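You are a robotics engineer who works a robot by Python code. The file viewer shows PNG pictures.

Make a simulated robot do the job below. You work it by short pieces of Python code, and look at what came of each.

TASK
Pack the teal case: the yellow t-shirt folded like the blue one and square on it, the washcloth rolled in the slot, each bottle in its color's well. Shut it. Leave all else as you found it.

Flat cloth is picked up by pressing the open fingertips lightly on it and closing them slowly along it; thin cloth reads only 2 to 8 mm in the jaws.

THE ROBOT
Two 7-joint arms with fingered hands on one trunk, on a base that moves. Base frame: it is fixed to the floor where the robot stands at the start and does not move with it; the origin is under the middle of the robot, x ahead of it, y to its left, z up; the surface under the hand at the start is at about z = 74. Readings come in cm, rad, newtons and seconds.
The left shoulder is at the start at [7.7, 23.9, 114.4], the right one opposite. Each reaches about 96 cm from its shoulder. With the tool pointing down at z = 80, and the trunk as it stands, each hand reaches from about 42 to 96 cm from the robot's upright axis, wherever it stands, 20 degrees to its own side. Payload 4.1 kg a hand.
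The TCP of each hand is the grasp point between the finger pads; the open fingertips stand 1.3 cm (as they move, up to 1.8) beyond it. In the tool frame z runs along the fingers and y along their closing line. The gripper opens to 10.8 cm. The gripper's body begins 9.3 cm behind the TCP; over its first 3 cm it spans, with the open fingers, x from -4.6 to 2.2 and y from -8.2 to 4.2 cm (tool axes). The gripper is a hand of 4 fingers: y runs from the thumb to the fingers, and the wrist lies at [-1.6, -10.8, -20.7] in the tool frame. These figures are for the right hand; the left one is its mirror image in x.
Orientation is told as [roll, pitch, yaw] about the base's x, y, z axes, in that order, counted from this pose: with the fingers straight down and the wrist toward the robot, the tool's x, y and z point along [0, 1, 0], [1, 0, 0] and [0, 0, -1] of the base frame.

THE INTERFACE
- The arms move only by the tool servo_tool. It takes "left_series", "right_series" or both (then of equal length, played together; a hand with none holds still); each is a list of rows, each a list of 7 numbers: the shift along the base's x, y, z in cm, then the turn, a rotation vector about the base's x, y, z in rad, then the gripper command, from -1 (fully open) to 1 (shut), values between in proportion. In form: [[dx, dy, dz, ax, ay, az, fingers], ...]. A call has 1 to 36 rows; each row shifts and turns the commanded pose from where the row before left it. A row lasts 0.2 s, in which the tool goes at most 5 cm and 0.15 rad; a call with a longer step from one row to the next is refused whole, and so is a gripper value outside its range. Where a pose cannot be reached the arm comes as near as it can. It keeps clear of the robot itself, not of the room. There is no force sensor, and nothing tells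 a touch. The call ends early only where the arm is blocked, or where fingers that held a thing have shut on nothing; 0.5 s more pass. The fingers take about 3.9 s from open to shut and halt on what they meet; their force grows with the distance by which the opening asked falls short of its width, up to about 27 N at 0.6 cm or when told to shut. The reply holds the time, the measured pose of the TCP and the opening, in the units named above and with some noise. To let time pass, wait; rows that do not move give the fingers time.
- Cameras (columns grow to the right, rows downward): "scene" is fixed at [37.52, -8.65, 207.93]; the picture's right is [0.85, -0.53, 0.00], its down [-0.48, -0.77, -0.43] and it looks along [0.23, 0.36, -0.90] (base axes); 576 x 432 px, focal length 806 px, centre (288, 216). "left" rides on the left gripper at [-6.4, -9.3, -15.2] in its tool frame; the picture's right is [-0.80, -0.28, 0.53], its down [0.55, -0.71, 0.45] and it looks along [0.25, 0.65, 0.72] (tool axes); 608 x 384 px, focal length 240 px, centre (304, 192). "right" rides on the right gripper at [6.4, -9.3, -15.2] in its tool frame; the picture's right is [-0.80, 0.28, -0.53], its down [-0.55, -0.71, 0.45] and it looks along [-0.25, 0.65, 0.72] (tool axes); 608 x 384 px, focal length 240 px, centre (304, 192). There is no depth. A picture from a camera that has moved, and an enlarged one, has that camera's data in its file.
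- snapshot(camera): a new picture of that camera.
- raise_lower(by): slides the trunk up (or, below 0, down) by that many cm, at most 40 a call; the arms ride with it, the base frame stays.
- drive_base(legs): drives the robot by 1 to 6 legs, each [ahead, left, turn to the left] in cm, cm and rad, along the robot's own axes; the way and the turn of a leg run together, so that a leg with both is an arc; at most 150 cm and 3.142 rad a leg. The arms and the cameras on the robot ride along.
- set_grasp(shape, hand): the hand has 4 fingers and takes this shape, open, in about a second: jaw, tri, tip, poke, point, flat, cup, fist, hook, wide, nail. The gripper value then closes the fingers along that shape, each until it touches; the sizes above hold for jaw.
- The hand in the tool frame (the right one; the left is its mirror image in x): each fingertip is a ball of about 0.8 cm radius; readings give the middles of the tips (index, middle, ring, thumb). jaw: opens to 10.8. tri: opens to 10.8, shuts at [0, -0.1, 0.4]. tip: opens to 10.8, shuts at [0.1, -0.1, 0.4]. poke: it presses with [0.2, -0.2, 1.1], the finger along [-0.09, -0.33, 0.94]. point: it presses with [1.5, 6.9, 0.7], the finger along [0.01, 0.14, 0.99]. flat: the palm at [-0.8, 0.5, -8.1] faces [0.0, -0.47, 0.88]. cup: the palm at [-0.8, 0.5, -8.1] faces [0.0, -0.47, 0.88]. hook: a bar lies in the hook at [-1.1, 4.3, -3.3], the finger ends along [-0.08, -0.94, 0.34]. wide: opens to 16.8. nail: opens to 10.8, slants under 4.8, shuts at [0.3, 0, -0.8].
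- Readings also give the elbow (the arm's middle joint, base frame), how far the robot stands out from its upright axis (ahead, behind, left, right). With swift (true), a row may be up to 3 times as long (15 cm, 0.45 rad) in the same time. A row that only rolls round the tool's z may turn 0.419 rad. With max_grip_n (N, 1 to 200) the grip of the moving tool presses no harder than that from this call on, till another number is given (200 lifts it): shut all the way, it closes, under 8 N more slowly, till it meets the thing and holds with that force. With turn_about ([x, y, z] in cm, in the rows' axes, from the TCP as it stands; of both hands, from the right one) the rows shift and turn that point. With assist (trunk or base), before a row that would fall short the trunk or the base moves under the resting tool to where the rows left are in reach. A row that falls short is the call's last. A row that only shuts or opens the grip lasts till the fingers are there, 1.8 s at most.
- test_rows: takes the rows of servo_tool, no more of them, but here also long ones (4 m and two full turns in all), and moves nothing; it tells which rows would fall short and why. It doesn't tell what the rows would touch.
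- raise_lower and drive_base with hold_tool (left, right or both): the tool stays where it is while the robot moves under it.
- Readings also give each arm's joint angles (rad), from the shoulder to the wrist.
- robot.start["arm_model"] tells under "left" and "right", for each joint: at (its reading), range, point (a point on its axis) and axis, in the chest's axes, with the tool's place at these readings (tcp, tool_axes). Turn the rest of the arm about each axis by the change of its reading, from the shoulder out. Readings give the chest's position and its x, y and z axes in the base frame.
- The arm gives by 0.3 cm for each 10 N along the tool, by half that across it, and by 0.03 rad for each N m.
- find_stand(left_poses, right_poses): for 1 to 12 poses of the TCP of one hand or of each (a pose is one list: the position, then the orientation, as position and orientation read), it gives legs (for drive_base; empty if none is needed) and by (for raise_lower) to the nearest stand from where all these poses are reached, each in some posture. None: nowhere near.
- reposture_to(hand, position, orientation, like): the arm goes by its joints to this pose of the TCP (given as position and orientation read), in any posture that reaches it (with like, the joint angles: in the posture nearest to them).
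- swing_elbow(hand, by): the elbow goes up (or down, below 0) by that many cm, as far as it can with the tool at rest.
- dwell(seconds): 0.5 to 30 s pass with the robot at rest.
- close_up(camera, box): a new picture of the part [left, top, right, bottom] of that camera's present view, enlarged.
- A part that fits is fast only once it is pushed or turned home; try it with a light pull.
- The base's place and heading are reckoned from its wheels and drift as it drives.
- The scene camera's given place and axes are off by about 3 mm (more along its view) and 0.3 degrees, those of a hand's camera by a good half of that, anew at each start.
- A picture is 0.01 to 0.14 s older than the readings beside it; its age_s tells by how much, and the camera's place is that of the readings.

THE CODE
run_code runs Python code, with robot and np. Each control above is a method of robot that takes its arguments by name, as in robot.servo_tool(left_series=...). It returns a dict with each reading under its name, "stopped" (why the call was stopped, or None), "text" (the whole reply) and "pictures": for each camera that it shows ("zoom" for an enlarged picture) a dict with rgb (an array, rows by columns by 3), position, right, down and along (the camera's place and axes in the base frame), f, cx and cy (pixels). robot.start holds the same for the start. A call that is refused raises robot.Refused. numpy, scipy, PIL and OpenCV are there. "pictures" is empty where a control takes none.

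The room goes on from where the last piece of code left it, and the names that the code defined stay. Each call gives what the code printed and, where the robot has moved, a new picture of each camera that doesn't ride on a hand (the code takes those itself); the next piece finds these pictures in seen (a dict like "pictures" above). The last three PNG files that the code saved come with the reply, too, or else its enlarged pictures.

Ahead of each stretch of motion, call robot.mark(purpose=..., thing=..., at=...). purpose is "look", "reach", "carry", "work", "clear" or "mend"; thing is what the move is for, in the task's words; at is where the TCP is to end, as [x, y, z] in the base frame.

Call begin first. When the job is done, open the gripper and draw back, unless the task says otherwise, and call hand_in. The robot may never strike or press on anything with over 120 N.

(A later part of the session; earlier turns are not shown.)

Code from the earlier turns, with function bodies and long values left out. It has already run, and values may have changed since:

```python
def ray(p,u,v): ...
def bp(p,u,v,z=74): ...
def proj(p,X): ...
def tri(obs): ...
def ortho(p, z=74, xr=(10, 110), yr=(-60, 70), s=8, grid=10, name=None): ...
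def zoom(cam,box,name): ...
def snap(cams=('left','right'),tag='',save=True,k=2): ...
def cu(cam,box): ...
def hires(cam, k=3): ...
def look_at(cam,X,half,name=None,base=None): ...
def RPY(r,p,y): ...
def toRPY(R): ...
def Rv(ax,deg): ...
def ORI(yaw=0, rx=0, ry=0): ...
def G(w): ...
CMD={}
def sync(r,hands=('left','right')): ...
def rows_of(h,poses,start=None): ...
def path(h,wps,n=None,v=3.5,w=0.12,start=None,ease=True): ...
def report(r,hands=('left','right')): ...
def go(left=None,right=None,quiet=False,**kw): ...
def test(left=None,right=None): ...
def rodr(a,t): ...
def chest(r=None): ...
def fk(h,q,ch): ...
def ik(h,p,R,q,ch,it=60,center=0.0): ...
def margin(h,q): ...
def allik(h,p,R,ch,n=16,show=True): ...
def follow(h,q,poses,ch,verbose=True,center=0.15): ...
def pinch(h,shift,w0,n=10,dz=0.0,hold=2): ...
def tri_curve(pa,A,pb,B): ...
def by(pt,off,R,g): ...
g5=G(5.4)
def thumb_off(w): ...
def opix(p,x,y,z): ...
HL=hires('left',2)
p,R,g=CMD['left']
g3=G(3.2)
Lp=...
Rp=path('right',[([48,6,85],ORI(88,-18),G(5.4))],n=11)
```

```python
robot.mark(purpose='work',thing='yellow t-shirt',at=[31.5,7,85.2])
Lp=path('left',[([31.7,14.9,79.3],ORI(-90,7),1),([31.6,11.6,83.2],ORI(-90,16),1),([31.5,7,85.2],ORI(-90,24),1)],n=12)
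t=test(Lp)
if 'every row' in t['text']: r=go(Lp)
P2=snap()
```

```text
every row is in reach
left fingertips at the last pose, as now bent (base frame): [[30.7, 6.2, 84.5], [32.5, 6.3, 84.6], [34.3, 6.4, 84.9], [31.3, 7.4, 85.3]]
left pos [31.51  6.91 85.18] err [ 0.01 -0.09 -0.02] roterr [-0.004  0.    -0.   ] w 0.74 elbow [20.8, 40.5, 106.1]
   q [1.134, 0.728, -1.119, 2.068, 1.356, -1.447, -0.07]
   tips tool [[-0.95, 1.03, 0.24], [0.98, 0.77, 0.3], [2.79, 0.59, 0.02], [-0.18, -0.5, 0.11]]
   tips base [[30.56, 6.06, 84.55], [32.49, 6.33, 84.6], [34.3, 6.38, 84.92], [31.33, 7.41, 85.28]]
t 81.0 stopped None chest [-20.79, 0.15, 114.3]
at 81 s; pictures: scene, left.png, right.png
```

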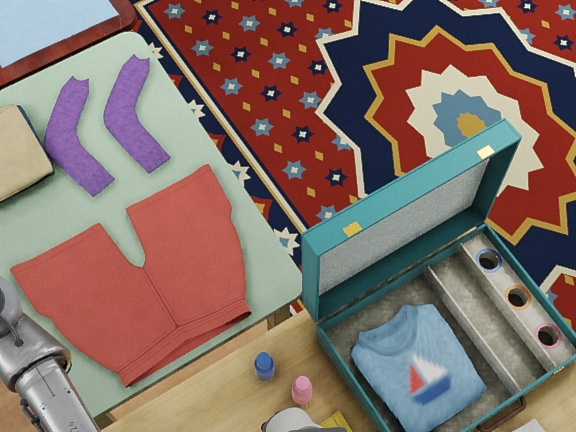

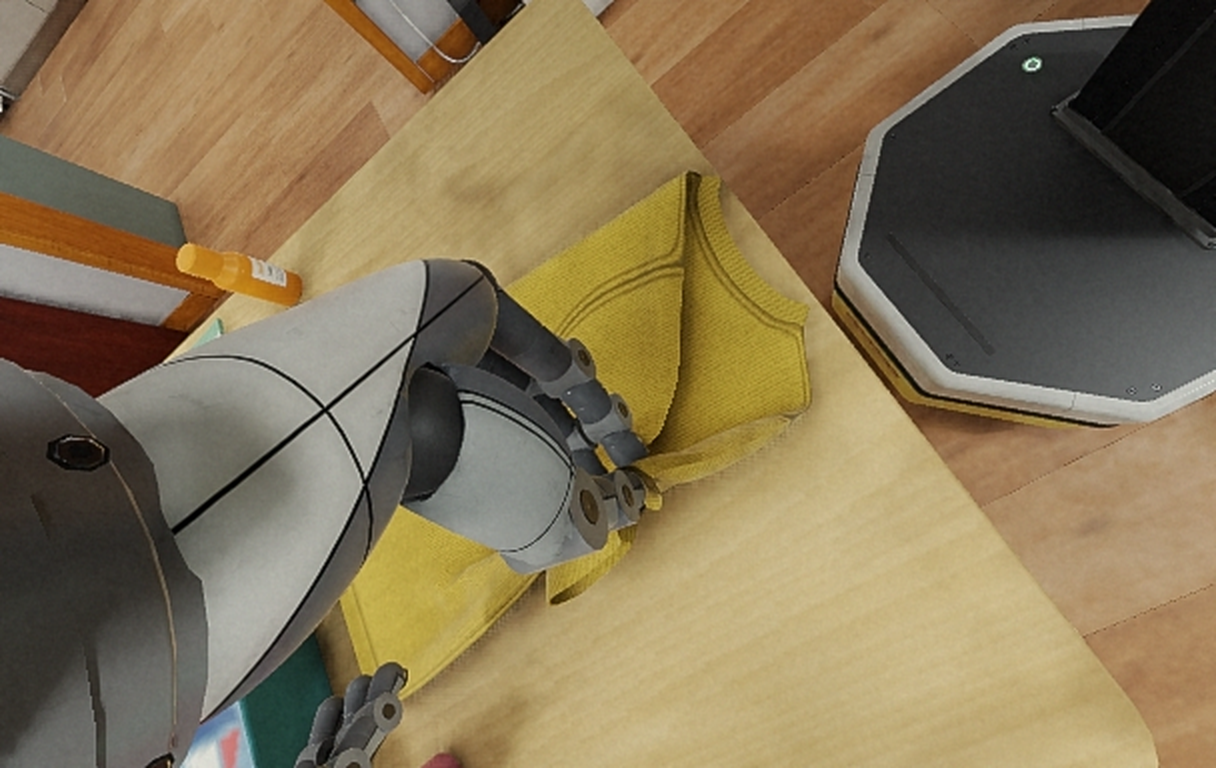

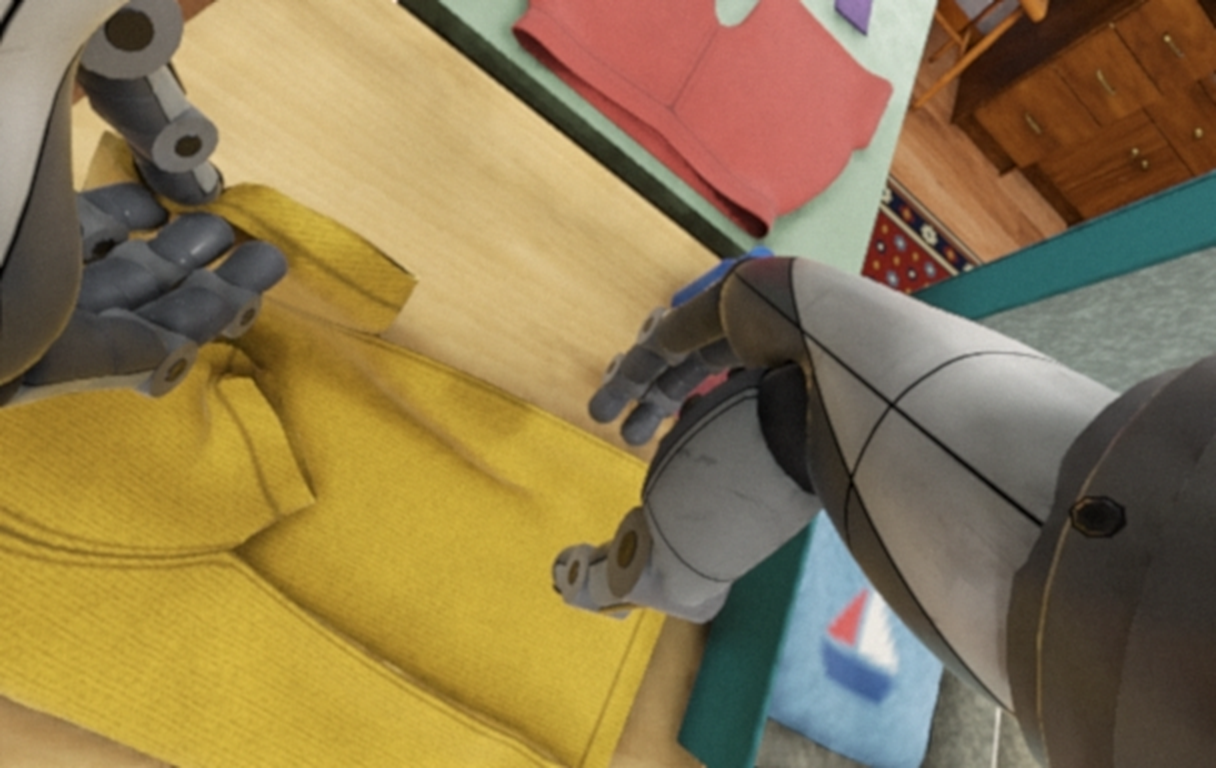

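```python
A=np.array([(380,336),(430,358),(480,381),(530,403),(580,429),(640,460)])/2
B=np.array([(543,571),(515,603),(480,637),(445,666),(408,696)])/2
E=tri_curve(P2['right'],A,P2['left'],B)
print(tri([(P2['right'],416/2,282/2),(P2['left'],550/2,603/2)]))
HS=hires('scene',2)
ortho(P2['right'],name='b.png',xr=(20,70),yr=(-25,25),s=18,grid=5,z=74.3)
z=look_at('left',[45,9,76],90,'a.png')
```

```text
[190. 168.] [38.1  7.8 81.7] 12.0
[215. 179.] [39.9  8.2 79.8] 0.0
[240.  190.5] [42.4  8.8 78.9] 0.0
[265.  201.5] [45.1  9.3 78.3] 0.0
[290.  214.5] [48.4  9.7 77.5] 0.0
[320. 230.] [52.8 10.2 76.7] 0.0
(array([37.96915657,  9.70940126, 82.83169826]), [array([-1.1,  0.6]), array([-0.1,  1.2])])
at 81 s; pictures: b.png, a.png
```

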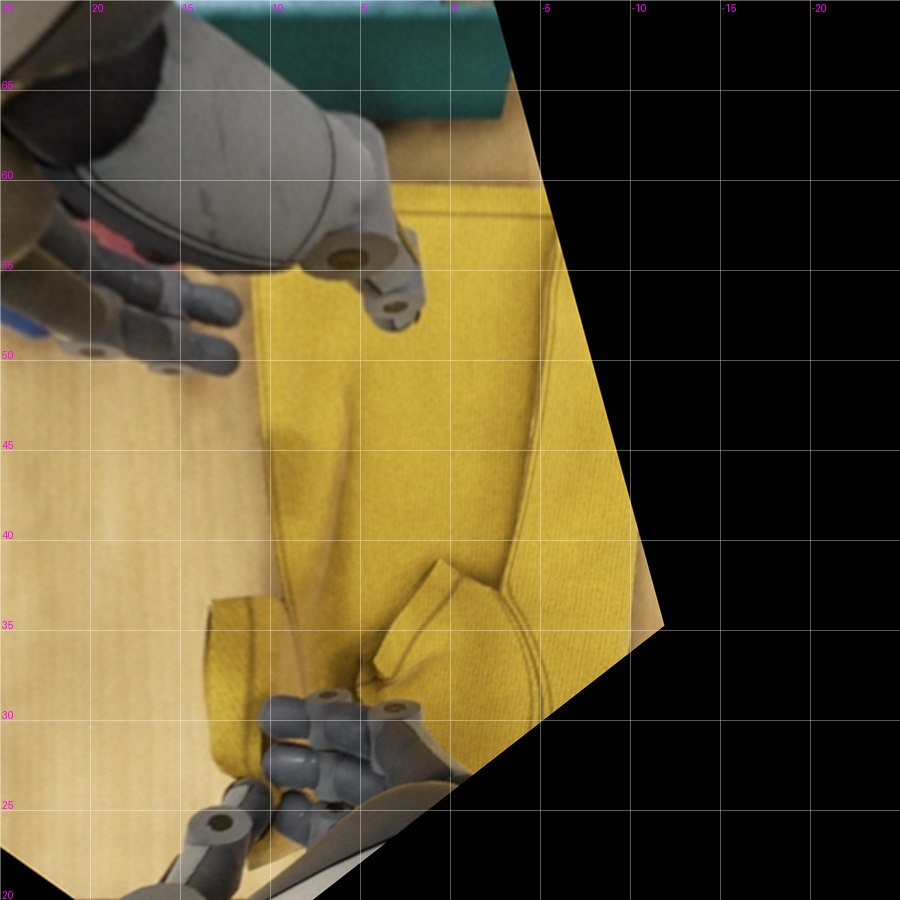

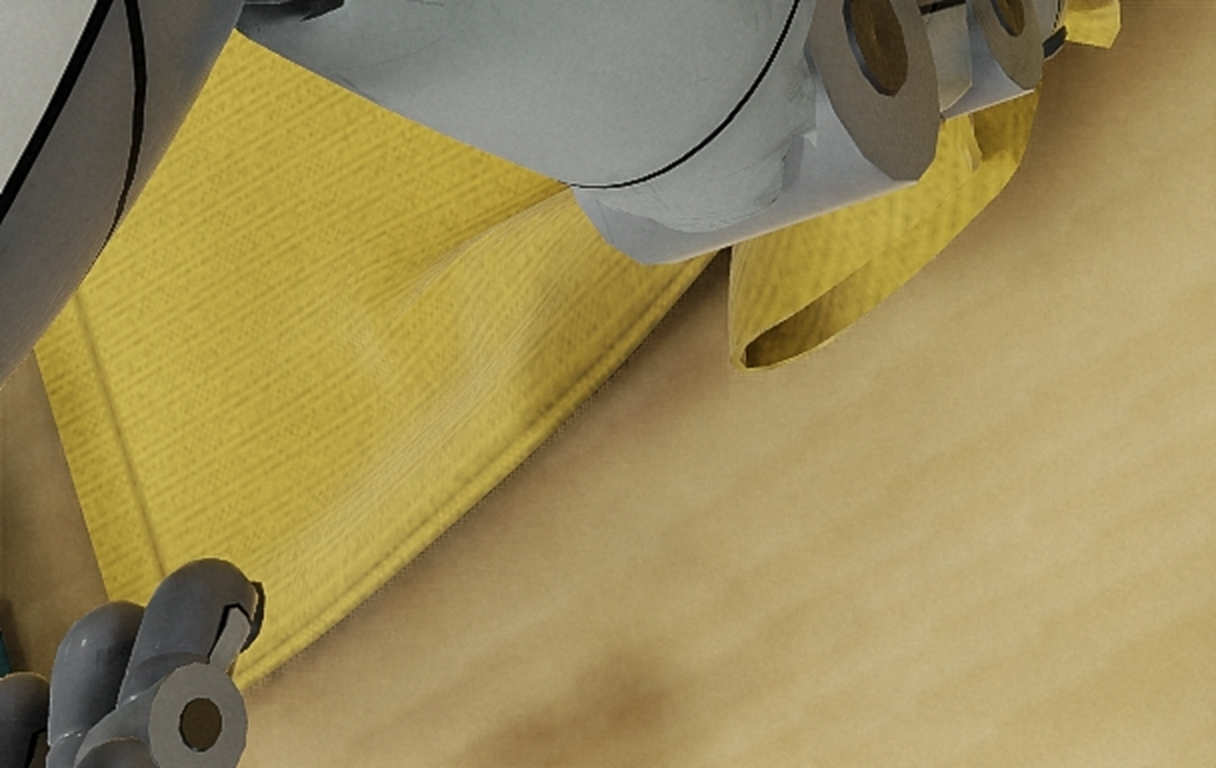

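```python
def fing_off(w): return np.array([0.04,w/2+0.78,0.37])
robot.mark(purpose='reach',thing='yellow t-shirt',at=[46,4.6,76.7])
Rt=ORI(94,-18)
Rp=path('right',[by([45.9,12.2,80],fing_off(5.4),ORI(92,-17),g5),by([45.6,12.1,75.9],fing_off(5.4),Rt,g5),by([45.6,11,75.25],fing_off(5.4),Rt,g5),by([45.9,7.7,75.25],fing_off(5.4),Rt,g5)],v=1.4,w=0.08)
t=test(right=Rp)
if 'every row' in t['text']:
    r=go(right=Rp)
    P2=snap(('right',))
    z=look_at('left',[45,8,76],90,'a.png')
```

```text
every row is in reach
right fingertips at the last pose, as now bent (base frame): [[45.1, 7.6, 75.3], [46.9, 7.7, 75.2], [48.7, 8.1, 75.5], [46.7, 1.3, 77.4]]
right pos [46.18  4.55 76.68] err [-0.    0.03  0.01] roterr [0.002 0.001 0.002] w 5.22 elbow [23.9, -23.6, 102.6]
   q [1.203, 0.279, -1.103, 1.18, 1.384, -1.302, -0.602]
   tips tool [[0.97, 3.42, 0.35], [-0.89, 3.43, 0.39], [-2.82, 3.52, -0.08], [-0.35, -3.47, 0.29]]
   tips base [[44.96, 7.62, 75.32], [46.82, 7.75, 75.24], [48.74, 8.11, 75.61], [46.78, 1.19, 77.46]]
t 84.1 stopped None chest [-20.79, 0.14, 114.15]
at 84 s; pictures: scene, right.png, a.png
```

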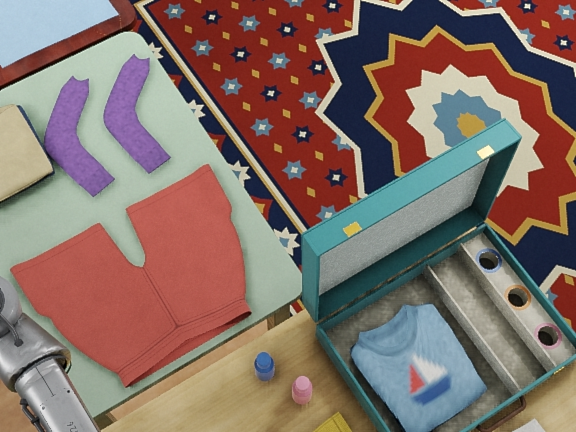

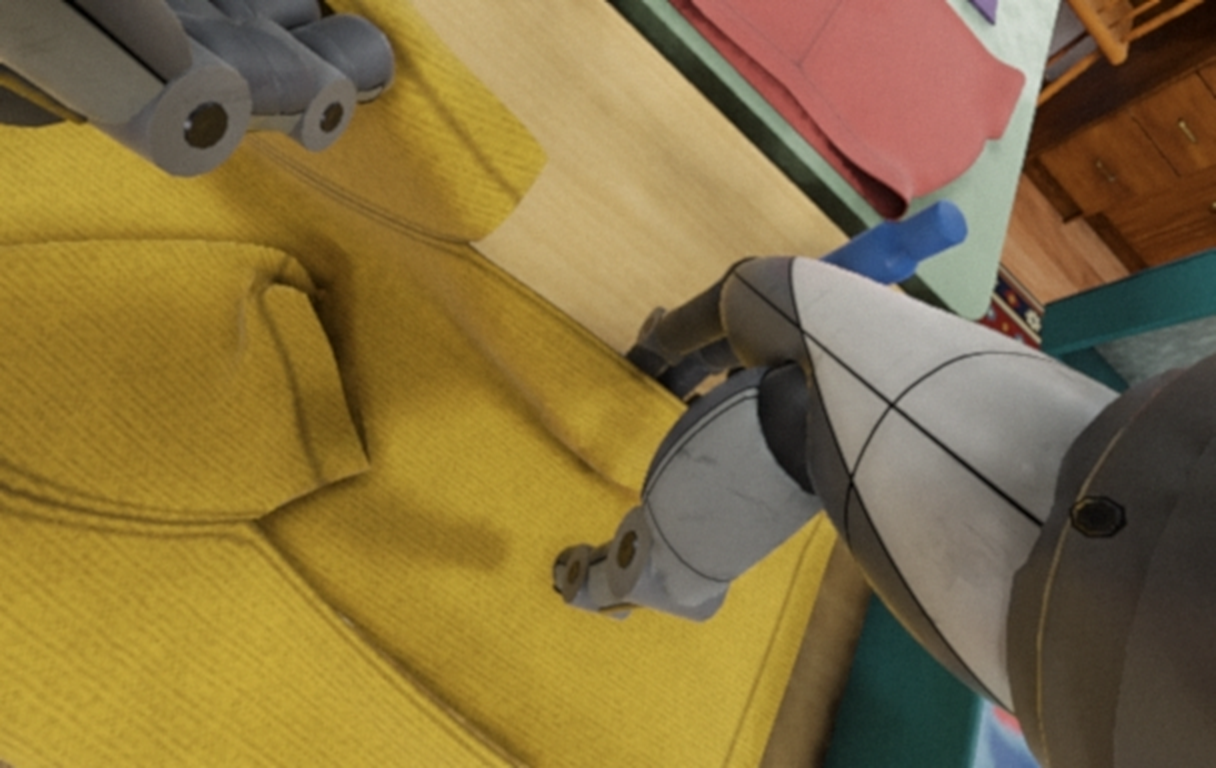

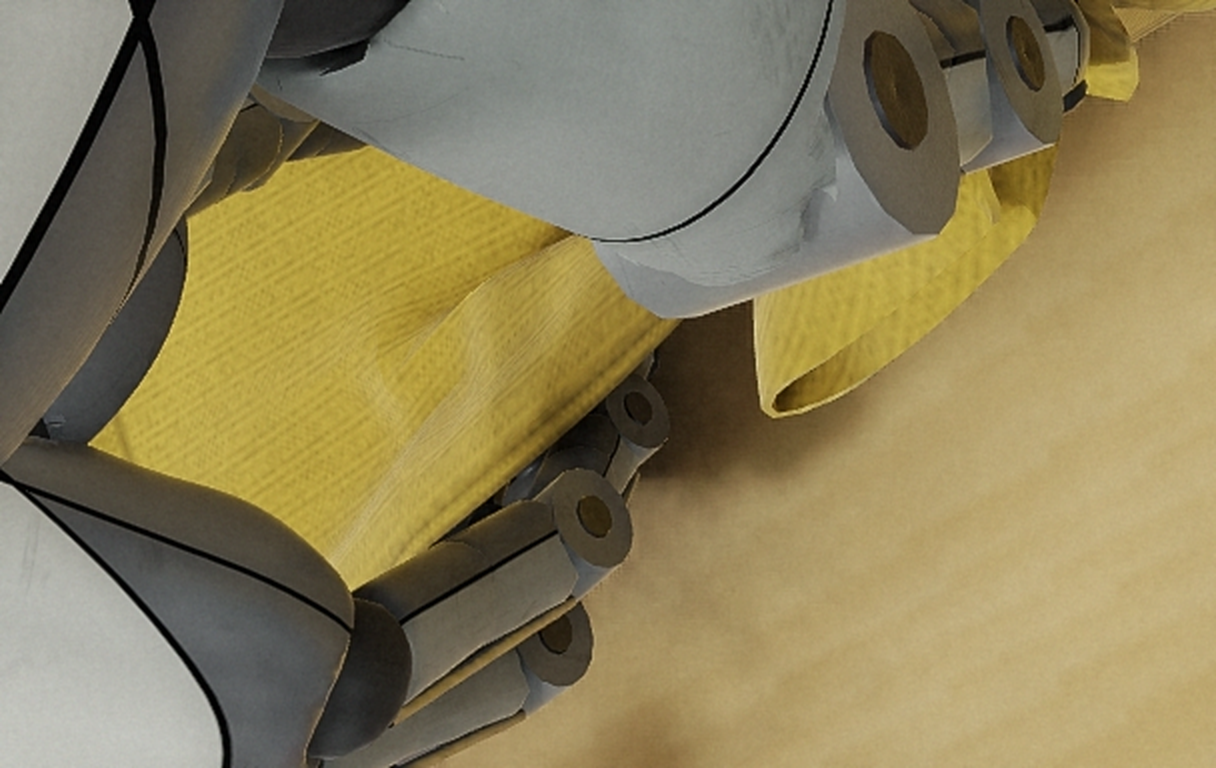

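```python
robot.mark(purpose='reach',thing='yellow t-shirt',at=[54,5.3,76.7])
Rp=path('right',[by([50,7.3,75.5],fing_off(3.8),ORI(88,-17,-6),G(3.8)),by([54,6.9,75.9],fing_off(2.0),ORI(83,-16,-12),G(2.0))],n=11)
t=test(right=Rp)
if 'every row' in t['text']:
    r=go(right=Rp)
    P2=snap(('right',))
    z=look_at('left',[52,6,76],90,'a.png')
```

```text
every row is in reach
right fingertips at the last pose, as now bent (base frame): [[53.4, 8.6, 75.3], [55.1, 8.4, 75.7], [56.9, 8.5, 76.5], [53.7, 2.0, 77.3]]
right pos [53.8   5.34 76.64] err [ 0.05  0.05 -0.06] roterr [-0.001  0.005  0.   ] w 2.11 elbow [23.8, -22.4, 102.2]
   q [1.203, 0.248, -1.121, 1.08, 1.171, -1.075, -0.55]
   tips tool [[0.76, 1.68, 0.35], [-0.98, 1.65, 0.34], [-2.79, 1.57, -0.03], [-0.08, -1.56, 0.18]]
   tips base [[53.33, 6.91, 75.72], [55.02, 6.78, 76.13], [56.69, 6.69, 76.91], [53.73, 3.79, 76.88]]
t 87.0 stopped None chest [-20.78, 0.16, 114.15]
at 88 s; pictures: scene, right.png, a.png
```

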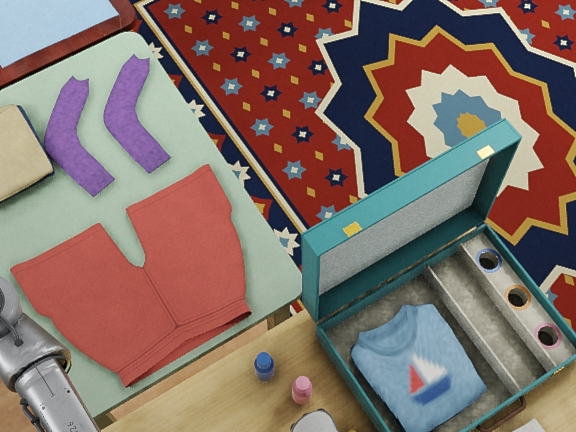

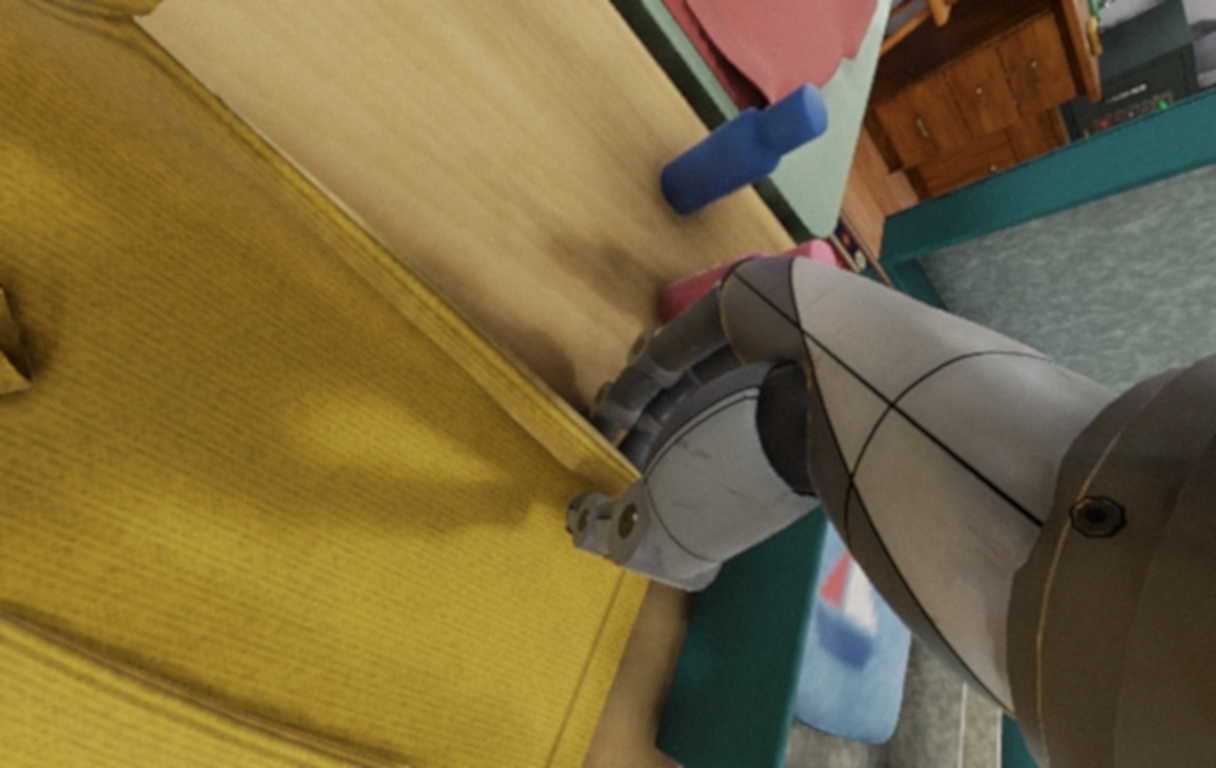

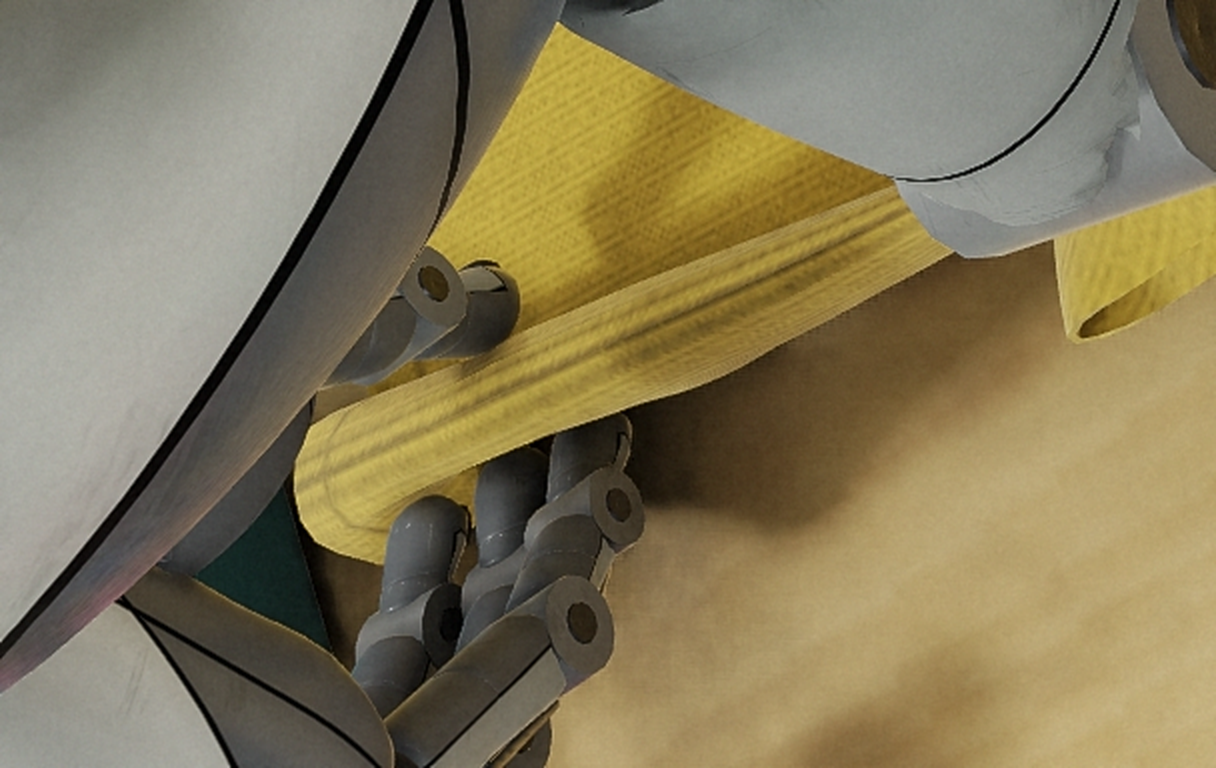

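```python
robot.mark(purpose='work',thing='yellow t-shirt',at=[55,0.3,76.6])
Rp=path('right',[([54.8,5.2,77.3],ORI(83,-12,-12),G(1.0)),([54.9,5.1,77.3],ORI(83,-10,-12),1)],n=5)
r=go(right=Rp+[Rp[-1]]*3,max_grip_n=10)
z=look_at('left',[52,6,76],70,'c.png')
n=14
Rp=path('right',[([55,3.2,78.2],ORI(85,6,-9),1),([55,1.3,77.6],ORI(86,18,-7),1),([55,0.2,76.6],ORI(87,26,-6),1)],n=n)
Lp=path('left',[([31.3,3.3,84.4],ORI(-91,35),1),([31.1,-0.5,81.6],ORI(-92,46),1),([30.9,-2.8,77.2],ORI(-93,55),1)],n=n)
t=test(Lp,Rp)
```

```text
right pos [54.94  5.15 77.28] err [ 0.04  0.05 -0.02] roterr [-0.002 -0.001  0.002] w 0.94 elbow [23.6, -23.5, 101.9]
   q [1.183, 0.271, -1.061, 1.075, 1.225, -1.019, -0.616]
   tips tool [[0.8, 1.03, 0.27], [-0.97, 1.17, 0.25], [-2.65, 0.85, 0.03], [0.26, -0.25, 0.12]]
   tips base [[54.34, 6.18, 76.69], [56.07, 6.18, 77.08], [57.62, 5.76, 77.72], [54.68, 4.91, 77.14]]
t 89.7 stopped None chest [-20.79, 0.14, 114.15]
every row is in reach
left fingertips at the last pose, as now bent (base frame): [[29.9, -3.1, 76.2], [31.8, -3.1, 76.3], [33.6, -3.3, 76.6], [30.7, -2.5, 77.5]]
right fingertips at the last pose, as now bent (base frame): [[54.3, 1.4, 76.8], [56.1, 1.3, 76.9], [57.7, 0.7, 77.1], [54.8, 0.0, 76.4]]
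at 90 s; pictures: scene, c.png
```

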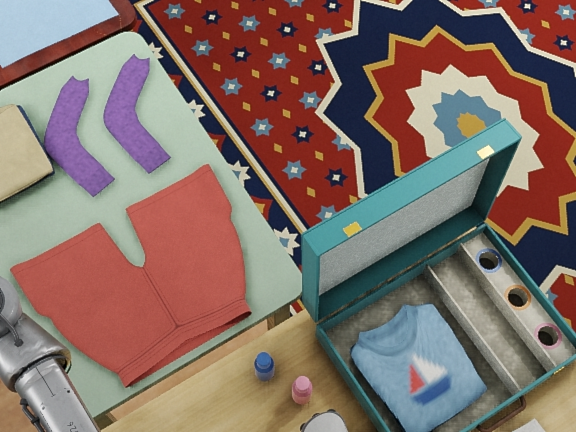

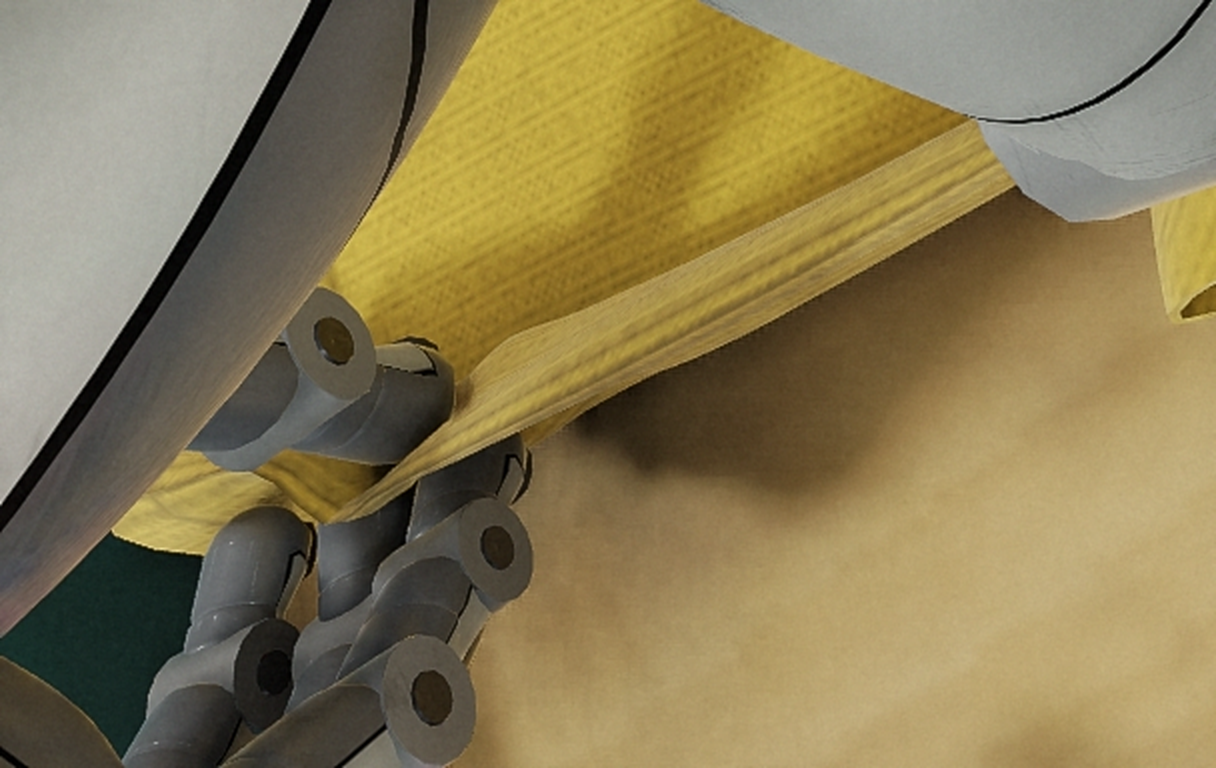

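```python
Lp=path('left',[([31.3,3.3,84.4],ORI(-91,33),1),([31.1,-0.5,81.6],ORI(-92,42),1),([30.9,-2.7,77.4],ORI(-93,48),1)],n=n)
r=go(Lp,Rp)
HS=hires('scene',3)
ortho(HS,name='b.png',xr=(30,70),yr=(-10,30),s=18,grid=5,z=74.6)
P2=snap()
```

```text
left pos [30.84 -2.77 77.34] err [-0.06 -0.07 -0.06] roterr [-0.005 -0.002 -0.001] w 0.74 elbow [24.3, 22.3, 104.2]
   q [1.274, 0.258, -1.4, 1.627, 1.299, -1.649, 0.0]
   tips tool [[-0.95, 1.03, 0.24], [0.98, 0.77, 0.3], [2.79, 0.59, 0.02], [-0.18, -0.5, 0.11]]
   tips base [[29.84, -3.25, 76.45], [31.78, -3.1, 76.53], [33.6, -3.25, 76.79], [30.69, -2.35, 77.64]]
right pos [55.03  0.17 76.64] err [ 0.03 -0.03  0.04] roterr [-0.001  0.002 -0.001] w 0.38 elbow [21.2, -28.5, 97.4]
   q [1.002, 0.337, -0.62, 0.869, 1.817, -1.059, -1.321]
   tips tool [[0.88, 1.04, 0.38], [-1.04, 0.8, 0.36], [-2.66, 0.5, -0.01], [0.18, -0.36, 0.23]]
   tips base [[54.25, 1.35, 76.7], [56.14, 0.95, 76.74], [57.7, 0.36, 77.05], [54.86, -0.04, 76.26]]
t 93.9 stopped None chest [-20.78, -0.01, 114.24]
at 94 s; pictures: scene, b.png, left.png, right.png
```

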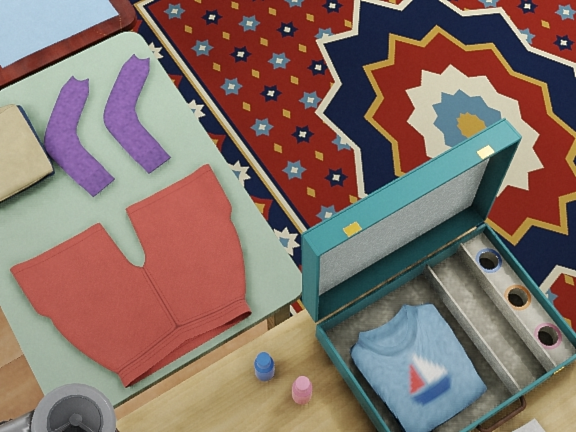

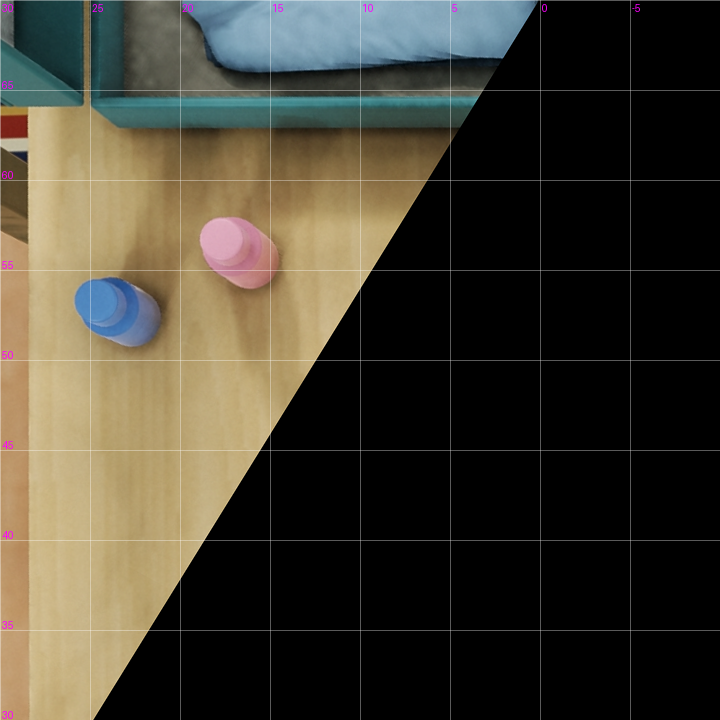

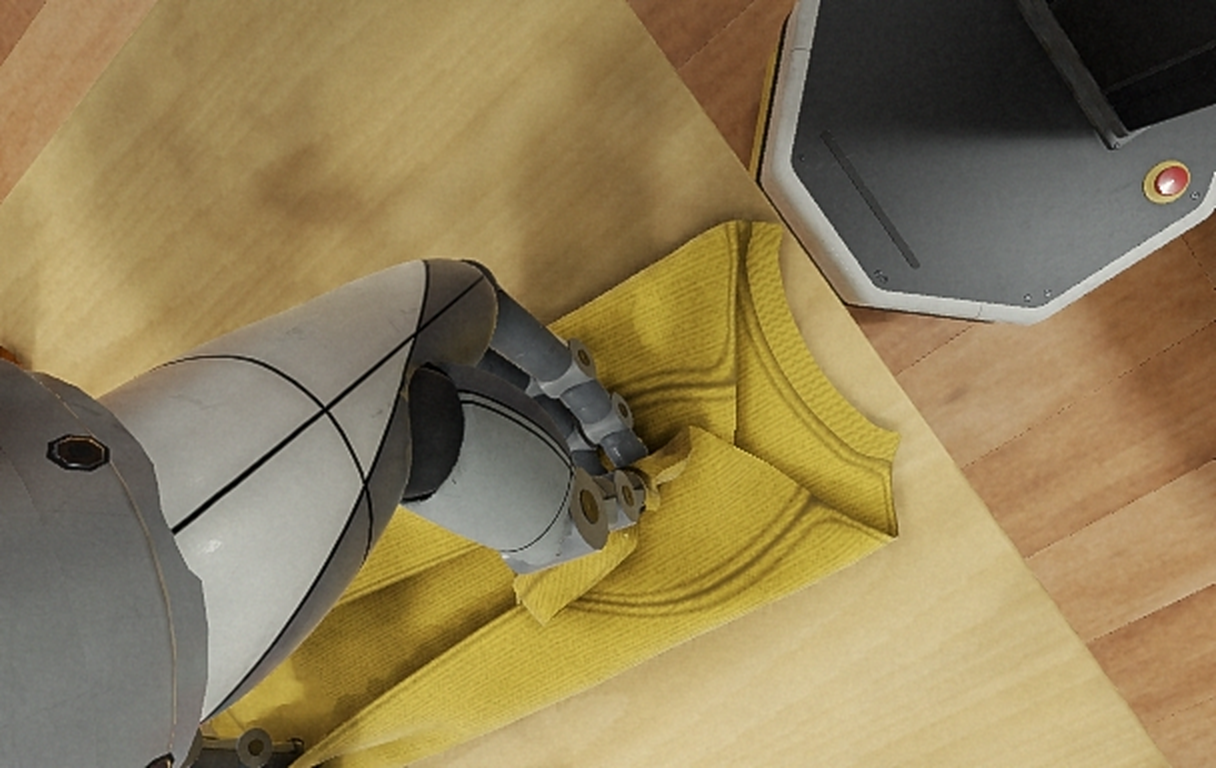

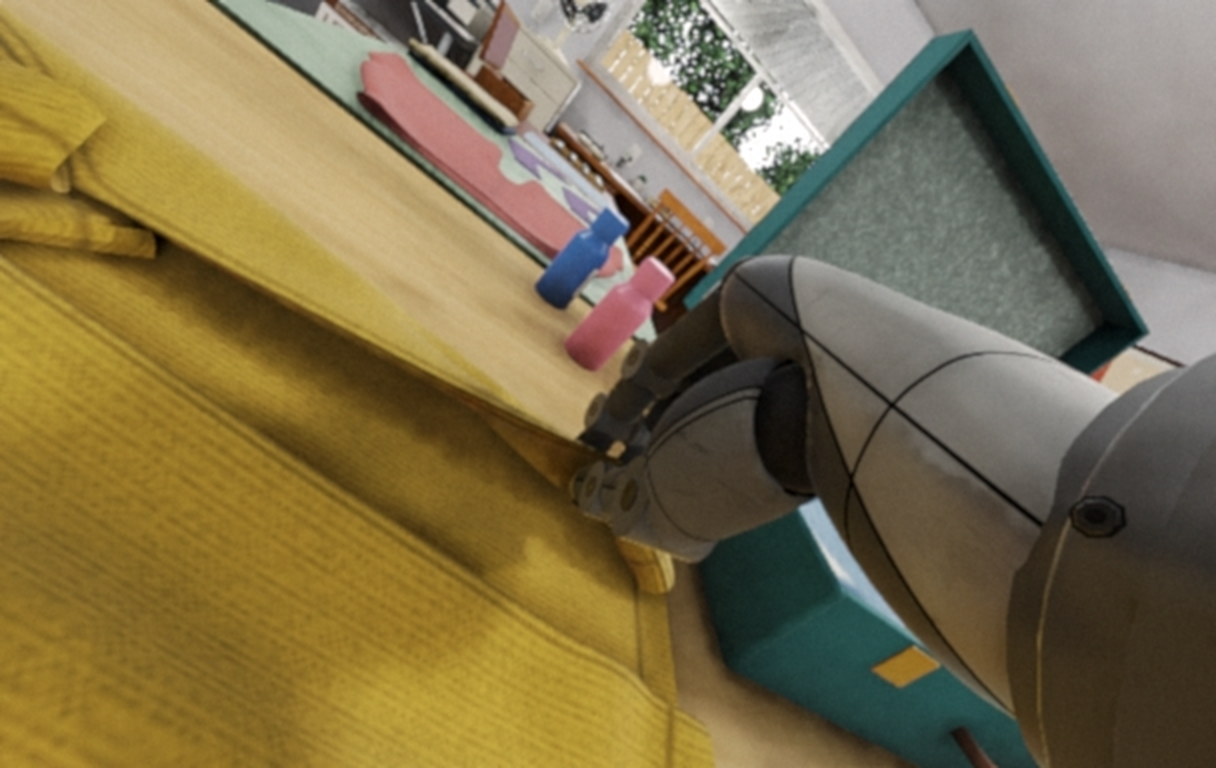

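```python
HL=hires('left',2)
ortho(HL,name='a.png',xr=(15,65),yr=(-20,20),s=18,grid=5,z=74.8)
print(HL['position'])
```

```text
[24.91 -7.5  94.68]
at 94 s; pictures: a.png
```

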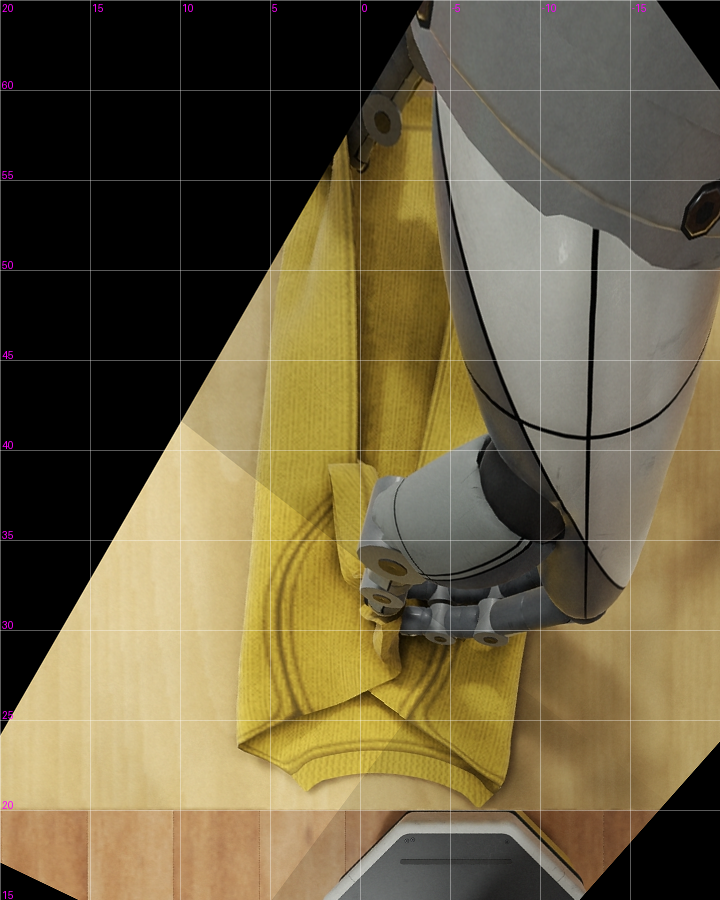

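```python
robot.mark(purpose='clear',thing='yellow t-shirt',at=[31,-6,83])
n=12
Lp=path('left',[([30.9,-3.4,77.6],ORI(-93,44),G(1.9)),([30.9,-6.0,78.3],ORI(-93,36),G(2.8)),([31,-6,83],ORI(-92,20),G(4.0))],n=n)
Rp=path('right',[([55,-0.2,76.8],ORI(87,24,-6),G(1.8)),([55,-2.2,77.8],ORI(87,20,-6),G(2.8)),([54,-5,84],ORI(82,0,-4),G(4.0))],n=n)
t=test(Lp,Rp)
r=go(Lp,Rp)
HL=hires('left',2);HR=hires('right',2)
ortho(HL,name='a.png',xr=(15,65),yr=(-20,20),s=18,grid=5,z=74.8)
ortho(HR,name='b.png',xr=(15,65),yr=(-20,20),s=18,grid=5,z=74.8)
z=look_at('left',[32,-2,75],90,'c.png')
```

```text
every row is in reach
left fingertips at the last pose, as now bent (base frame): [[30.0, -6.8, 82.4], [32.0, -6.7, 82.4], [33.8, -6.7, 82.7], [30.8, -5.5, 83.1]]
right fingertips at the last pose, as now bent (base frame): [[53.3, -3.8, 83.5], [55.2, -4.3, 83.8], [56.8, -4.8, 84.2], [53.8, -5.3, 83.8]]
left pos [30.97 -6.   83.05] err [-0.03  0.    0.05] roterr [ 0.004 -0.001 -0.003] w 3.91 elbow [23.6, 30.1, 103.7]
   q [1.187, 0.443, -1.176, 1.876, 1.285, -1.393, -0.016]
   tips tool [[-0.86, 2.68, 0.39], [1.02, 2.66, 0.46], [2.78, 2.81, 0.0], [0.23, -2.81, 0.32]]
   tips base [[30.01, -8.35, 81.77], [31.89, -8.37, 81.69], [33.64, -8.73, 82.05], [31.31, -3.26, 83.72]]
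right pos [54.04 -4.87 83.99] err [ 0.04  0.13 -0.01] roterr [-0.001 -0.001  0.001] w 3.82 elbow [22.9, -33.8, 104.0]
   q [1.14, 0.536, -0.897, 1.255, 1.52, -1.134, -0.695]
   tips tool [[0.77, 2.7, 0.34], [-0.94, 2.72, 0.4], [-2.81, 2.81, 0.01], [-0.17, -2.74, 0.23]]
   tips base [[53.67, -2.09, 83.62], [55.37, -2.31, 83.68], [57.2, -2.47, 84.2], [53.85, -7.61, 83.75]]
t 97.5 stopped None chest [-20.77, 0.02, 114.21]
at 98 s; pictures: scene, a.png, b.png, c.png
```

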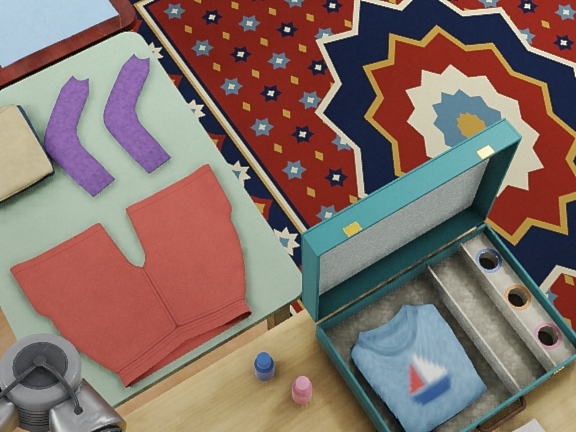

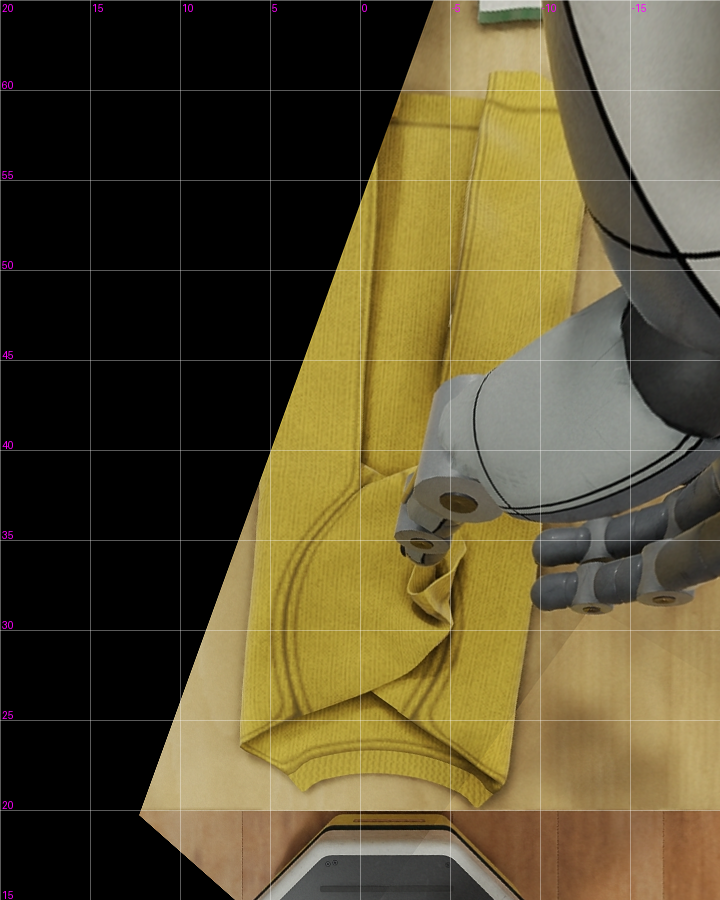

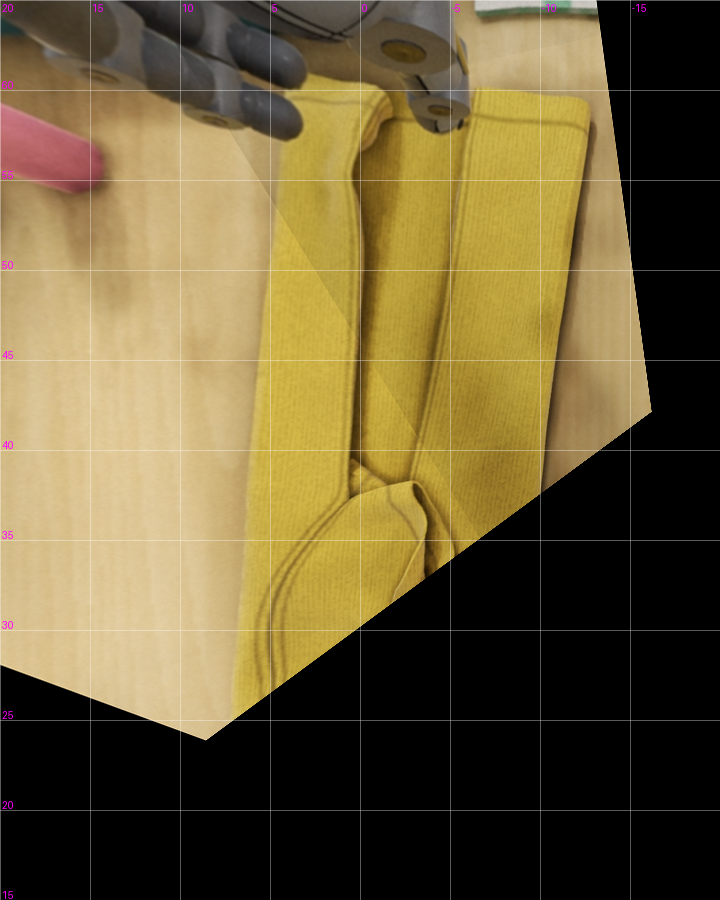

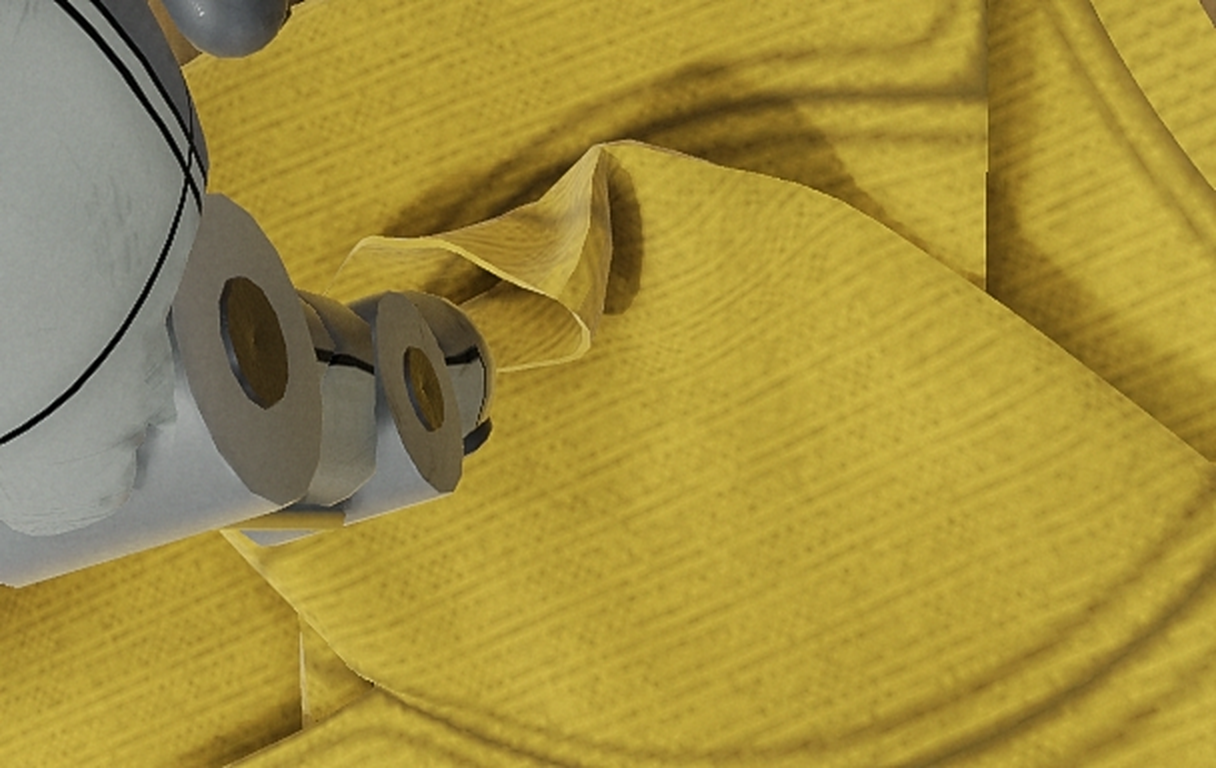

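```python
def toolray(h,u,v):
    s=1 if h=='right' else -1
    c=np.array([6.4*s,-9.3,-15.2])
    if h=='left': rt,dn,al=np.array([-0.80,-0.28,0.53]),np.array([0.55,-0.71,0.45]),np.array([0.25,0.65,0.72])
    else: rt,dn,al=np.array([-0.80,0.28,-0.53]),np.array([-0.55,-0.71,0.45]),np.array([-0.25,0.65,0.72])
    return c,al+rt*(u/2-304)/240+dn*(v/2-192)/240
def onx(h,u,v,x):
    c,d=toolray(h,u,v); return np.round(c+d*(x-c[0])/d[0],1)
for nm,u,v in [('tip4',610,415),('dip4',611,381),('pip4',568,332),('dip0',623,410),('pip0',582,355),('mcp',460,300),('thIP4',642,562),('thMP4',591,548),('thIP0',627,490),('thMP0',588,503)]:
    print(nm,[onx('left',u,v,x).tolist() for x in (-0.8,-1.3,-1.8)])
print(tri([(HL,*opix(HL,31.7,-2.7,74.8)),(HR,*opix(HR,31.5,-1.8,74.8))]))
z=look_at('right',[36,-4,80],200,'a.png')
P2=snap(('left',))
```

```text
tip4 [[-0.8, 2.7, -0.3], [-1.3, 1.6, -1.6], [-1.8, 0.5, -3.0]]
dip4 [[-0.8, 5.8, 1.5], [-1.3, 4.5, 0.0], [-1.8, 3.1, -1.5]]
pip4 [[-0.8, 7.0, -1.5], [-1.3, 5.6, -2.8], [-1.8, 4.1, -4.0]]
dip0 [[-0.8, 3.9, 1.5], [-1.3, 2.8, 0.0], [-1.8, 1.6, -1.5]]
pip0 [[-0.8, 5.9, -0.9], [-1.3, 4.6, -2.2], [-1.8, 3.2, -3.5]]
mcp [[-0.8, 2.7, -8.5], [-1.3, 1.7, -9.1], [-1.8, 0.6, -9.7]]
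thIP4 [[-0.8, -4.1, -2.2], [-1.3, -4.6, -3.3], [-1.8, -5.1, -4.5]]
thMP4 [[-0.8, -4.3, -4.9], [-1.3, -4.7, -5.8], [-1.8, -5.2, -6.8]]
thIP0 [[-0.8, -1.4, -1.4], [-1.3, -2.1, -2.6], [-1.8, -2.8, -3.8]]
thMP0 [[-0.8, -2.8, -4.4], [-1.3, -3.4, -5.4], [-1.8, -4.0, -6.3]]
(array([31.71488708, -2.40437625, 75.42324409]), [array([0.2, 7. ]), array([-13.1,   2.6])])
at 98 s; pictures: a.png, left.png
```

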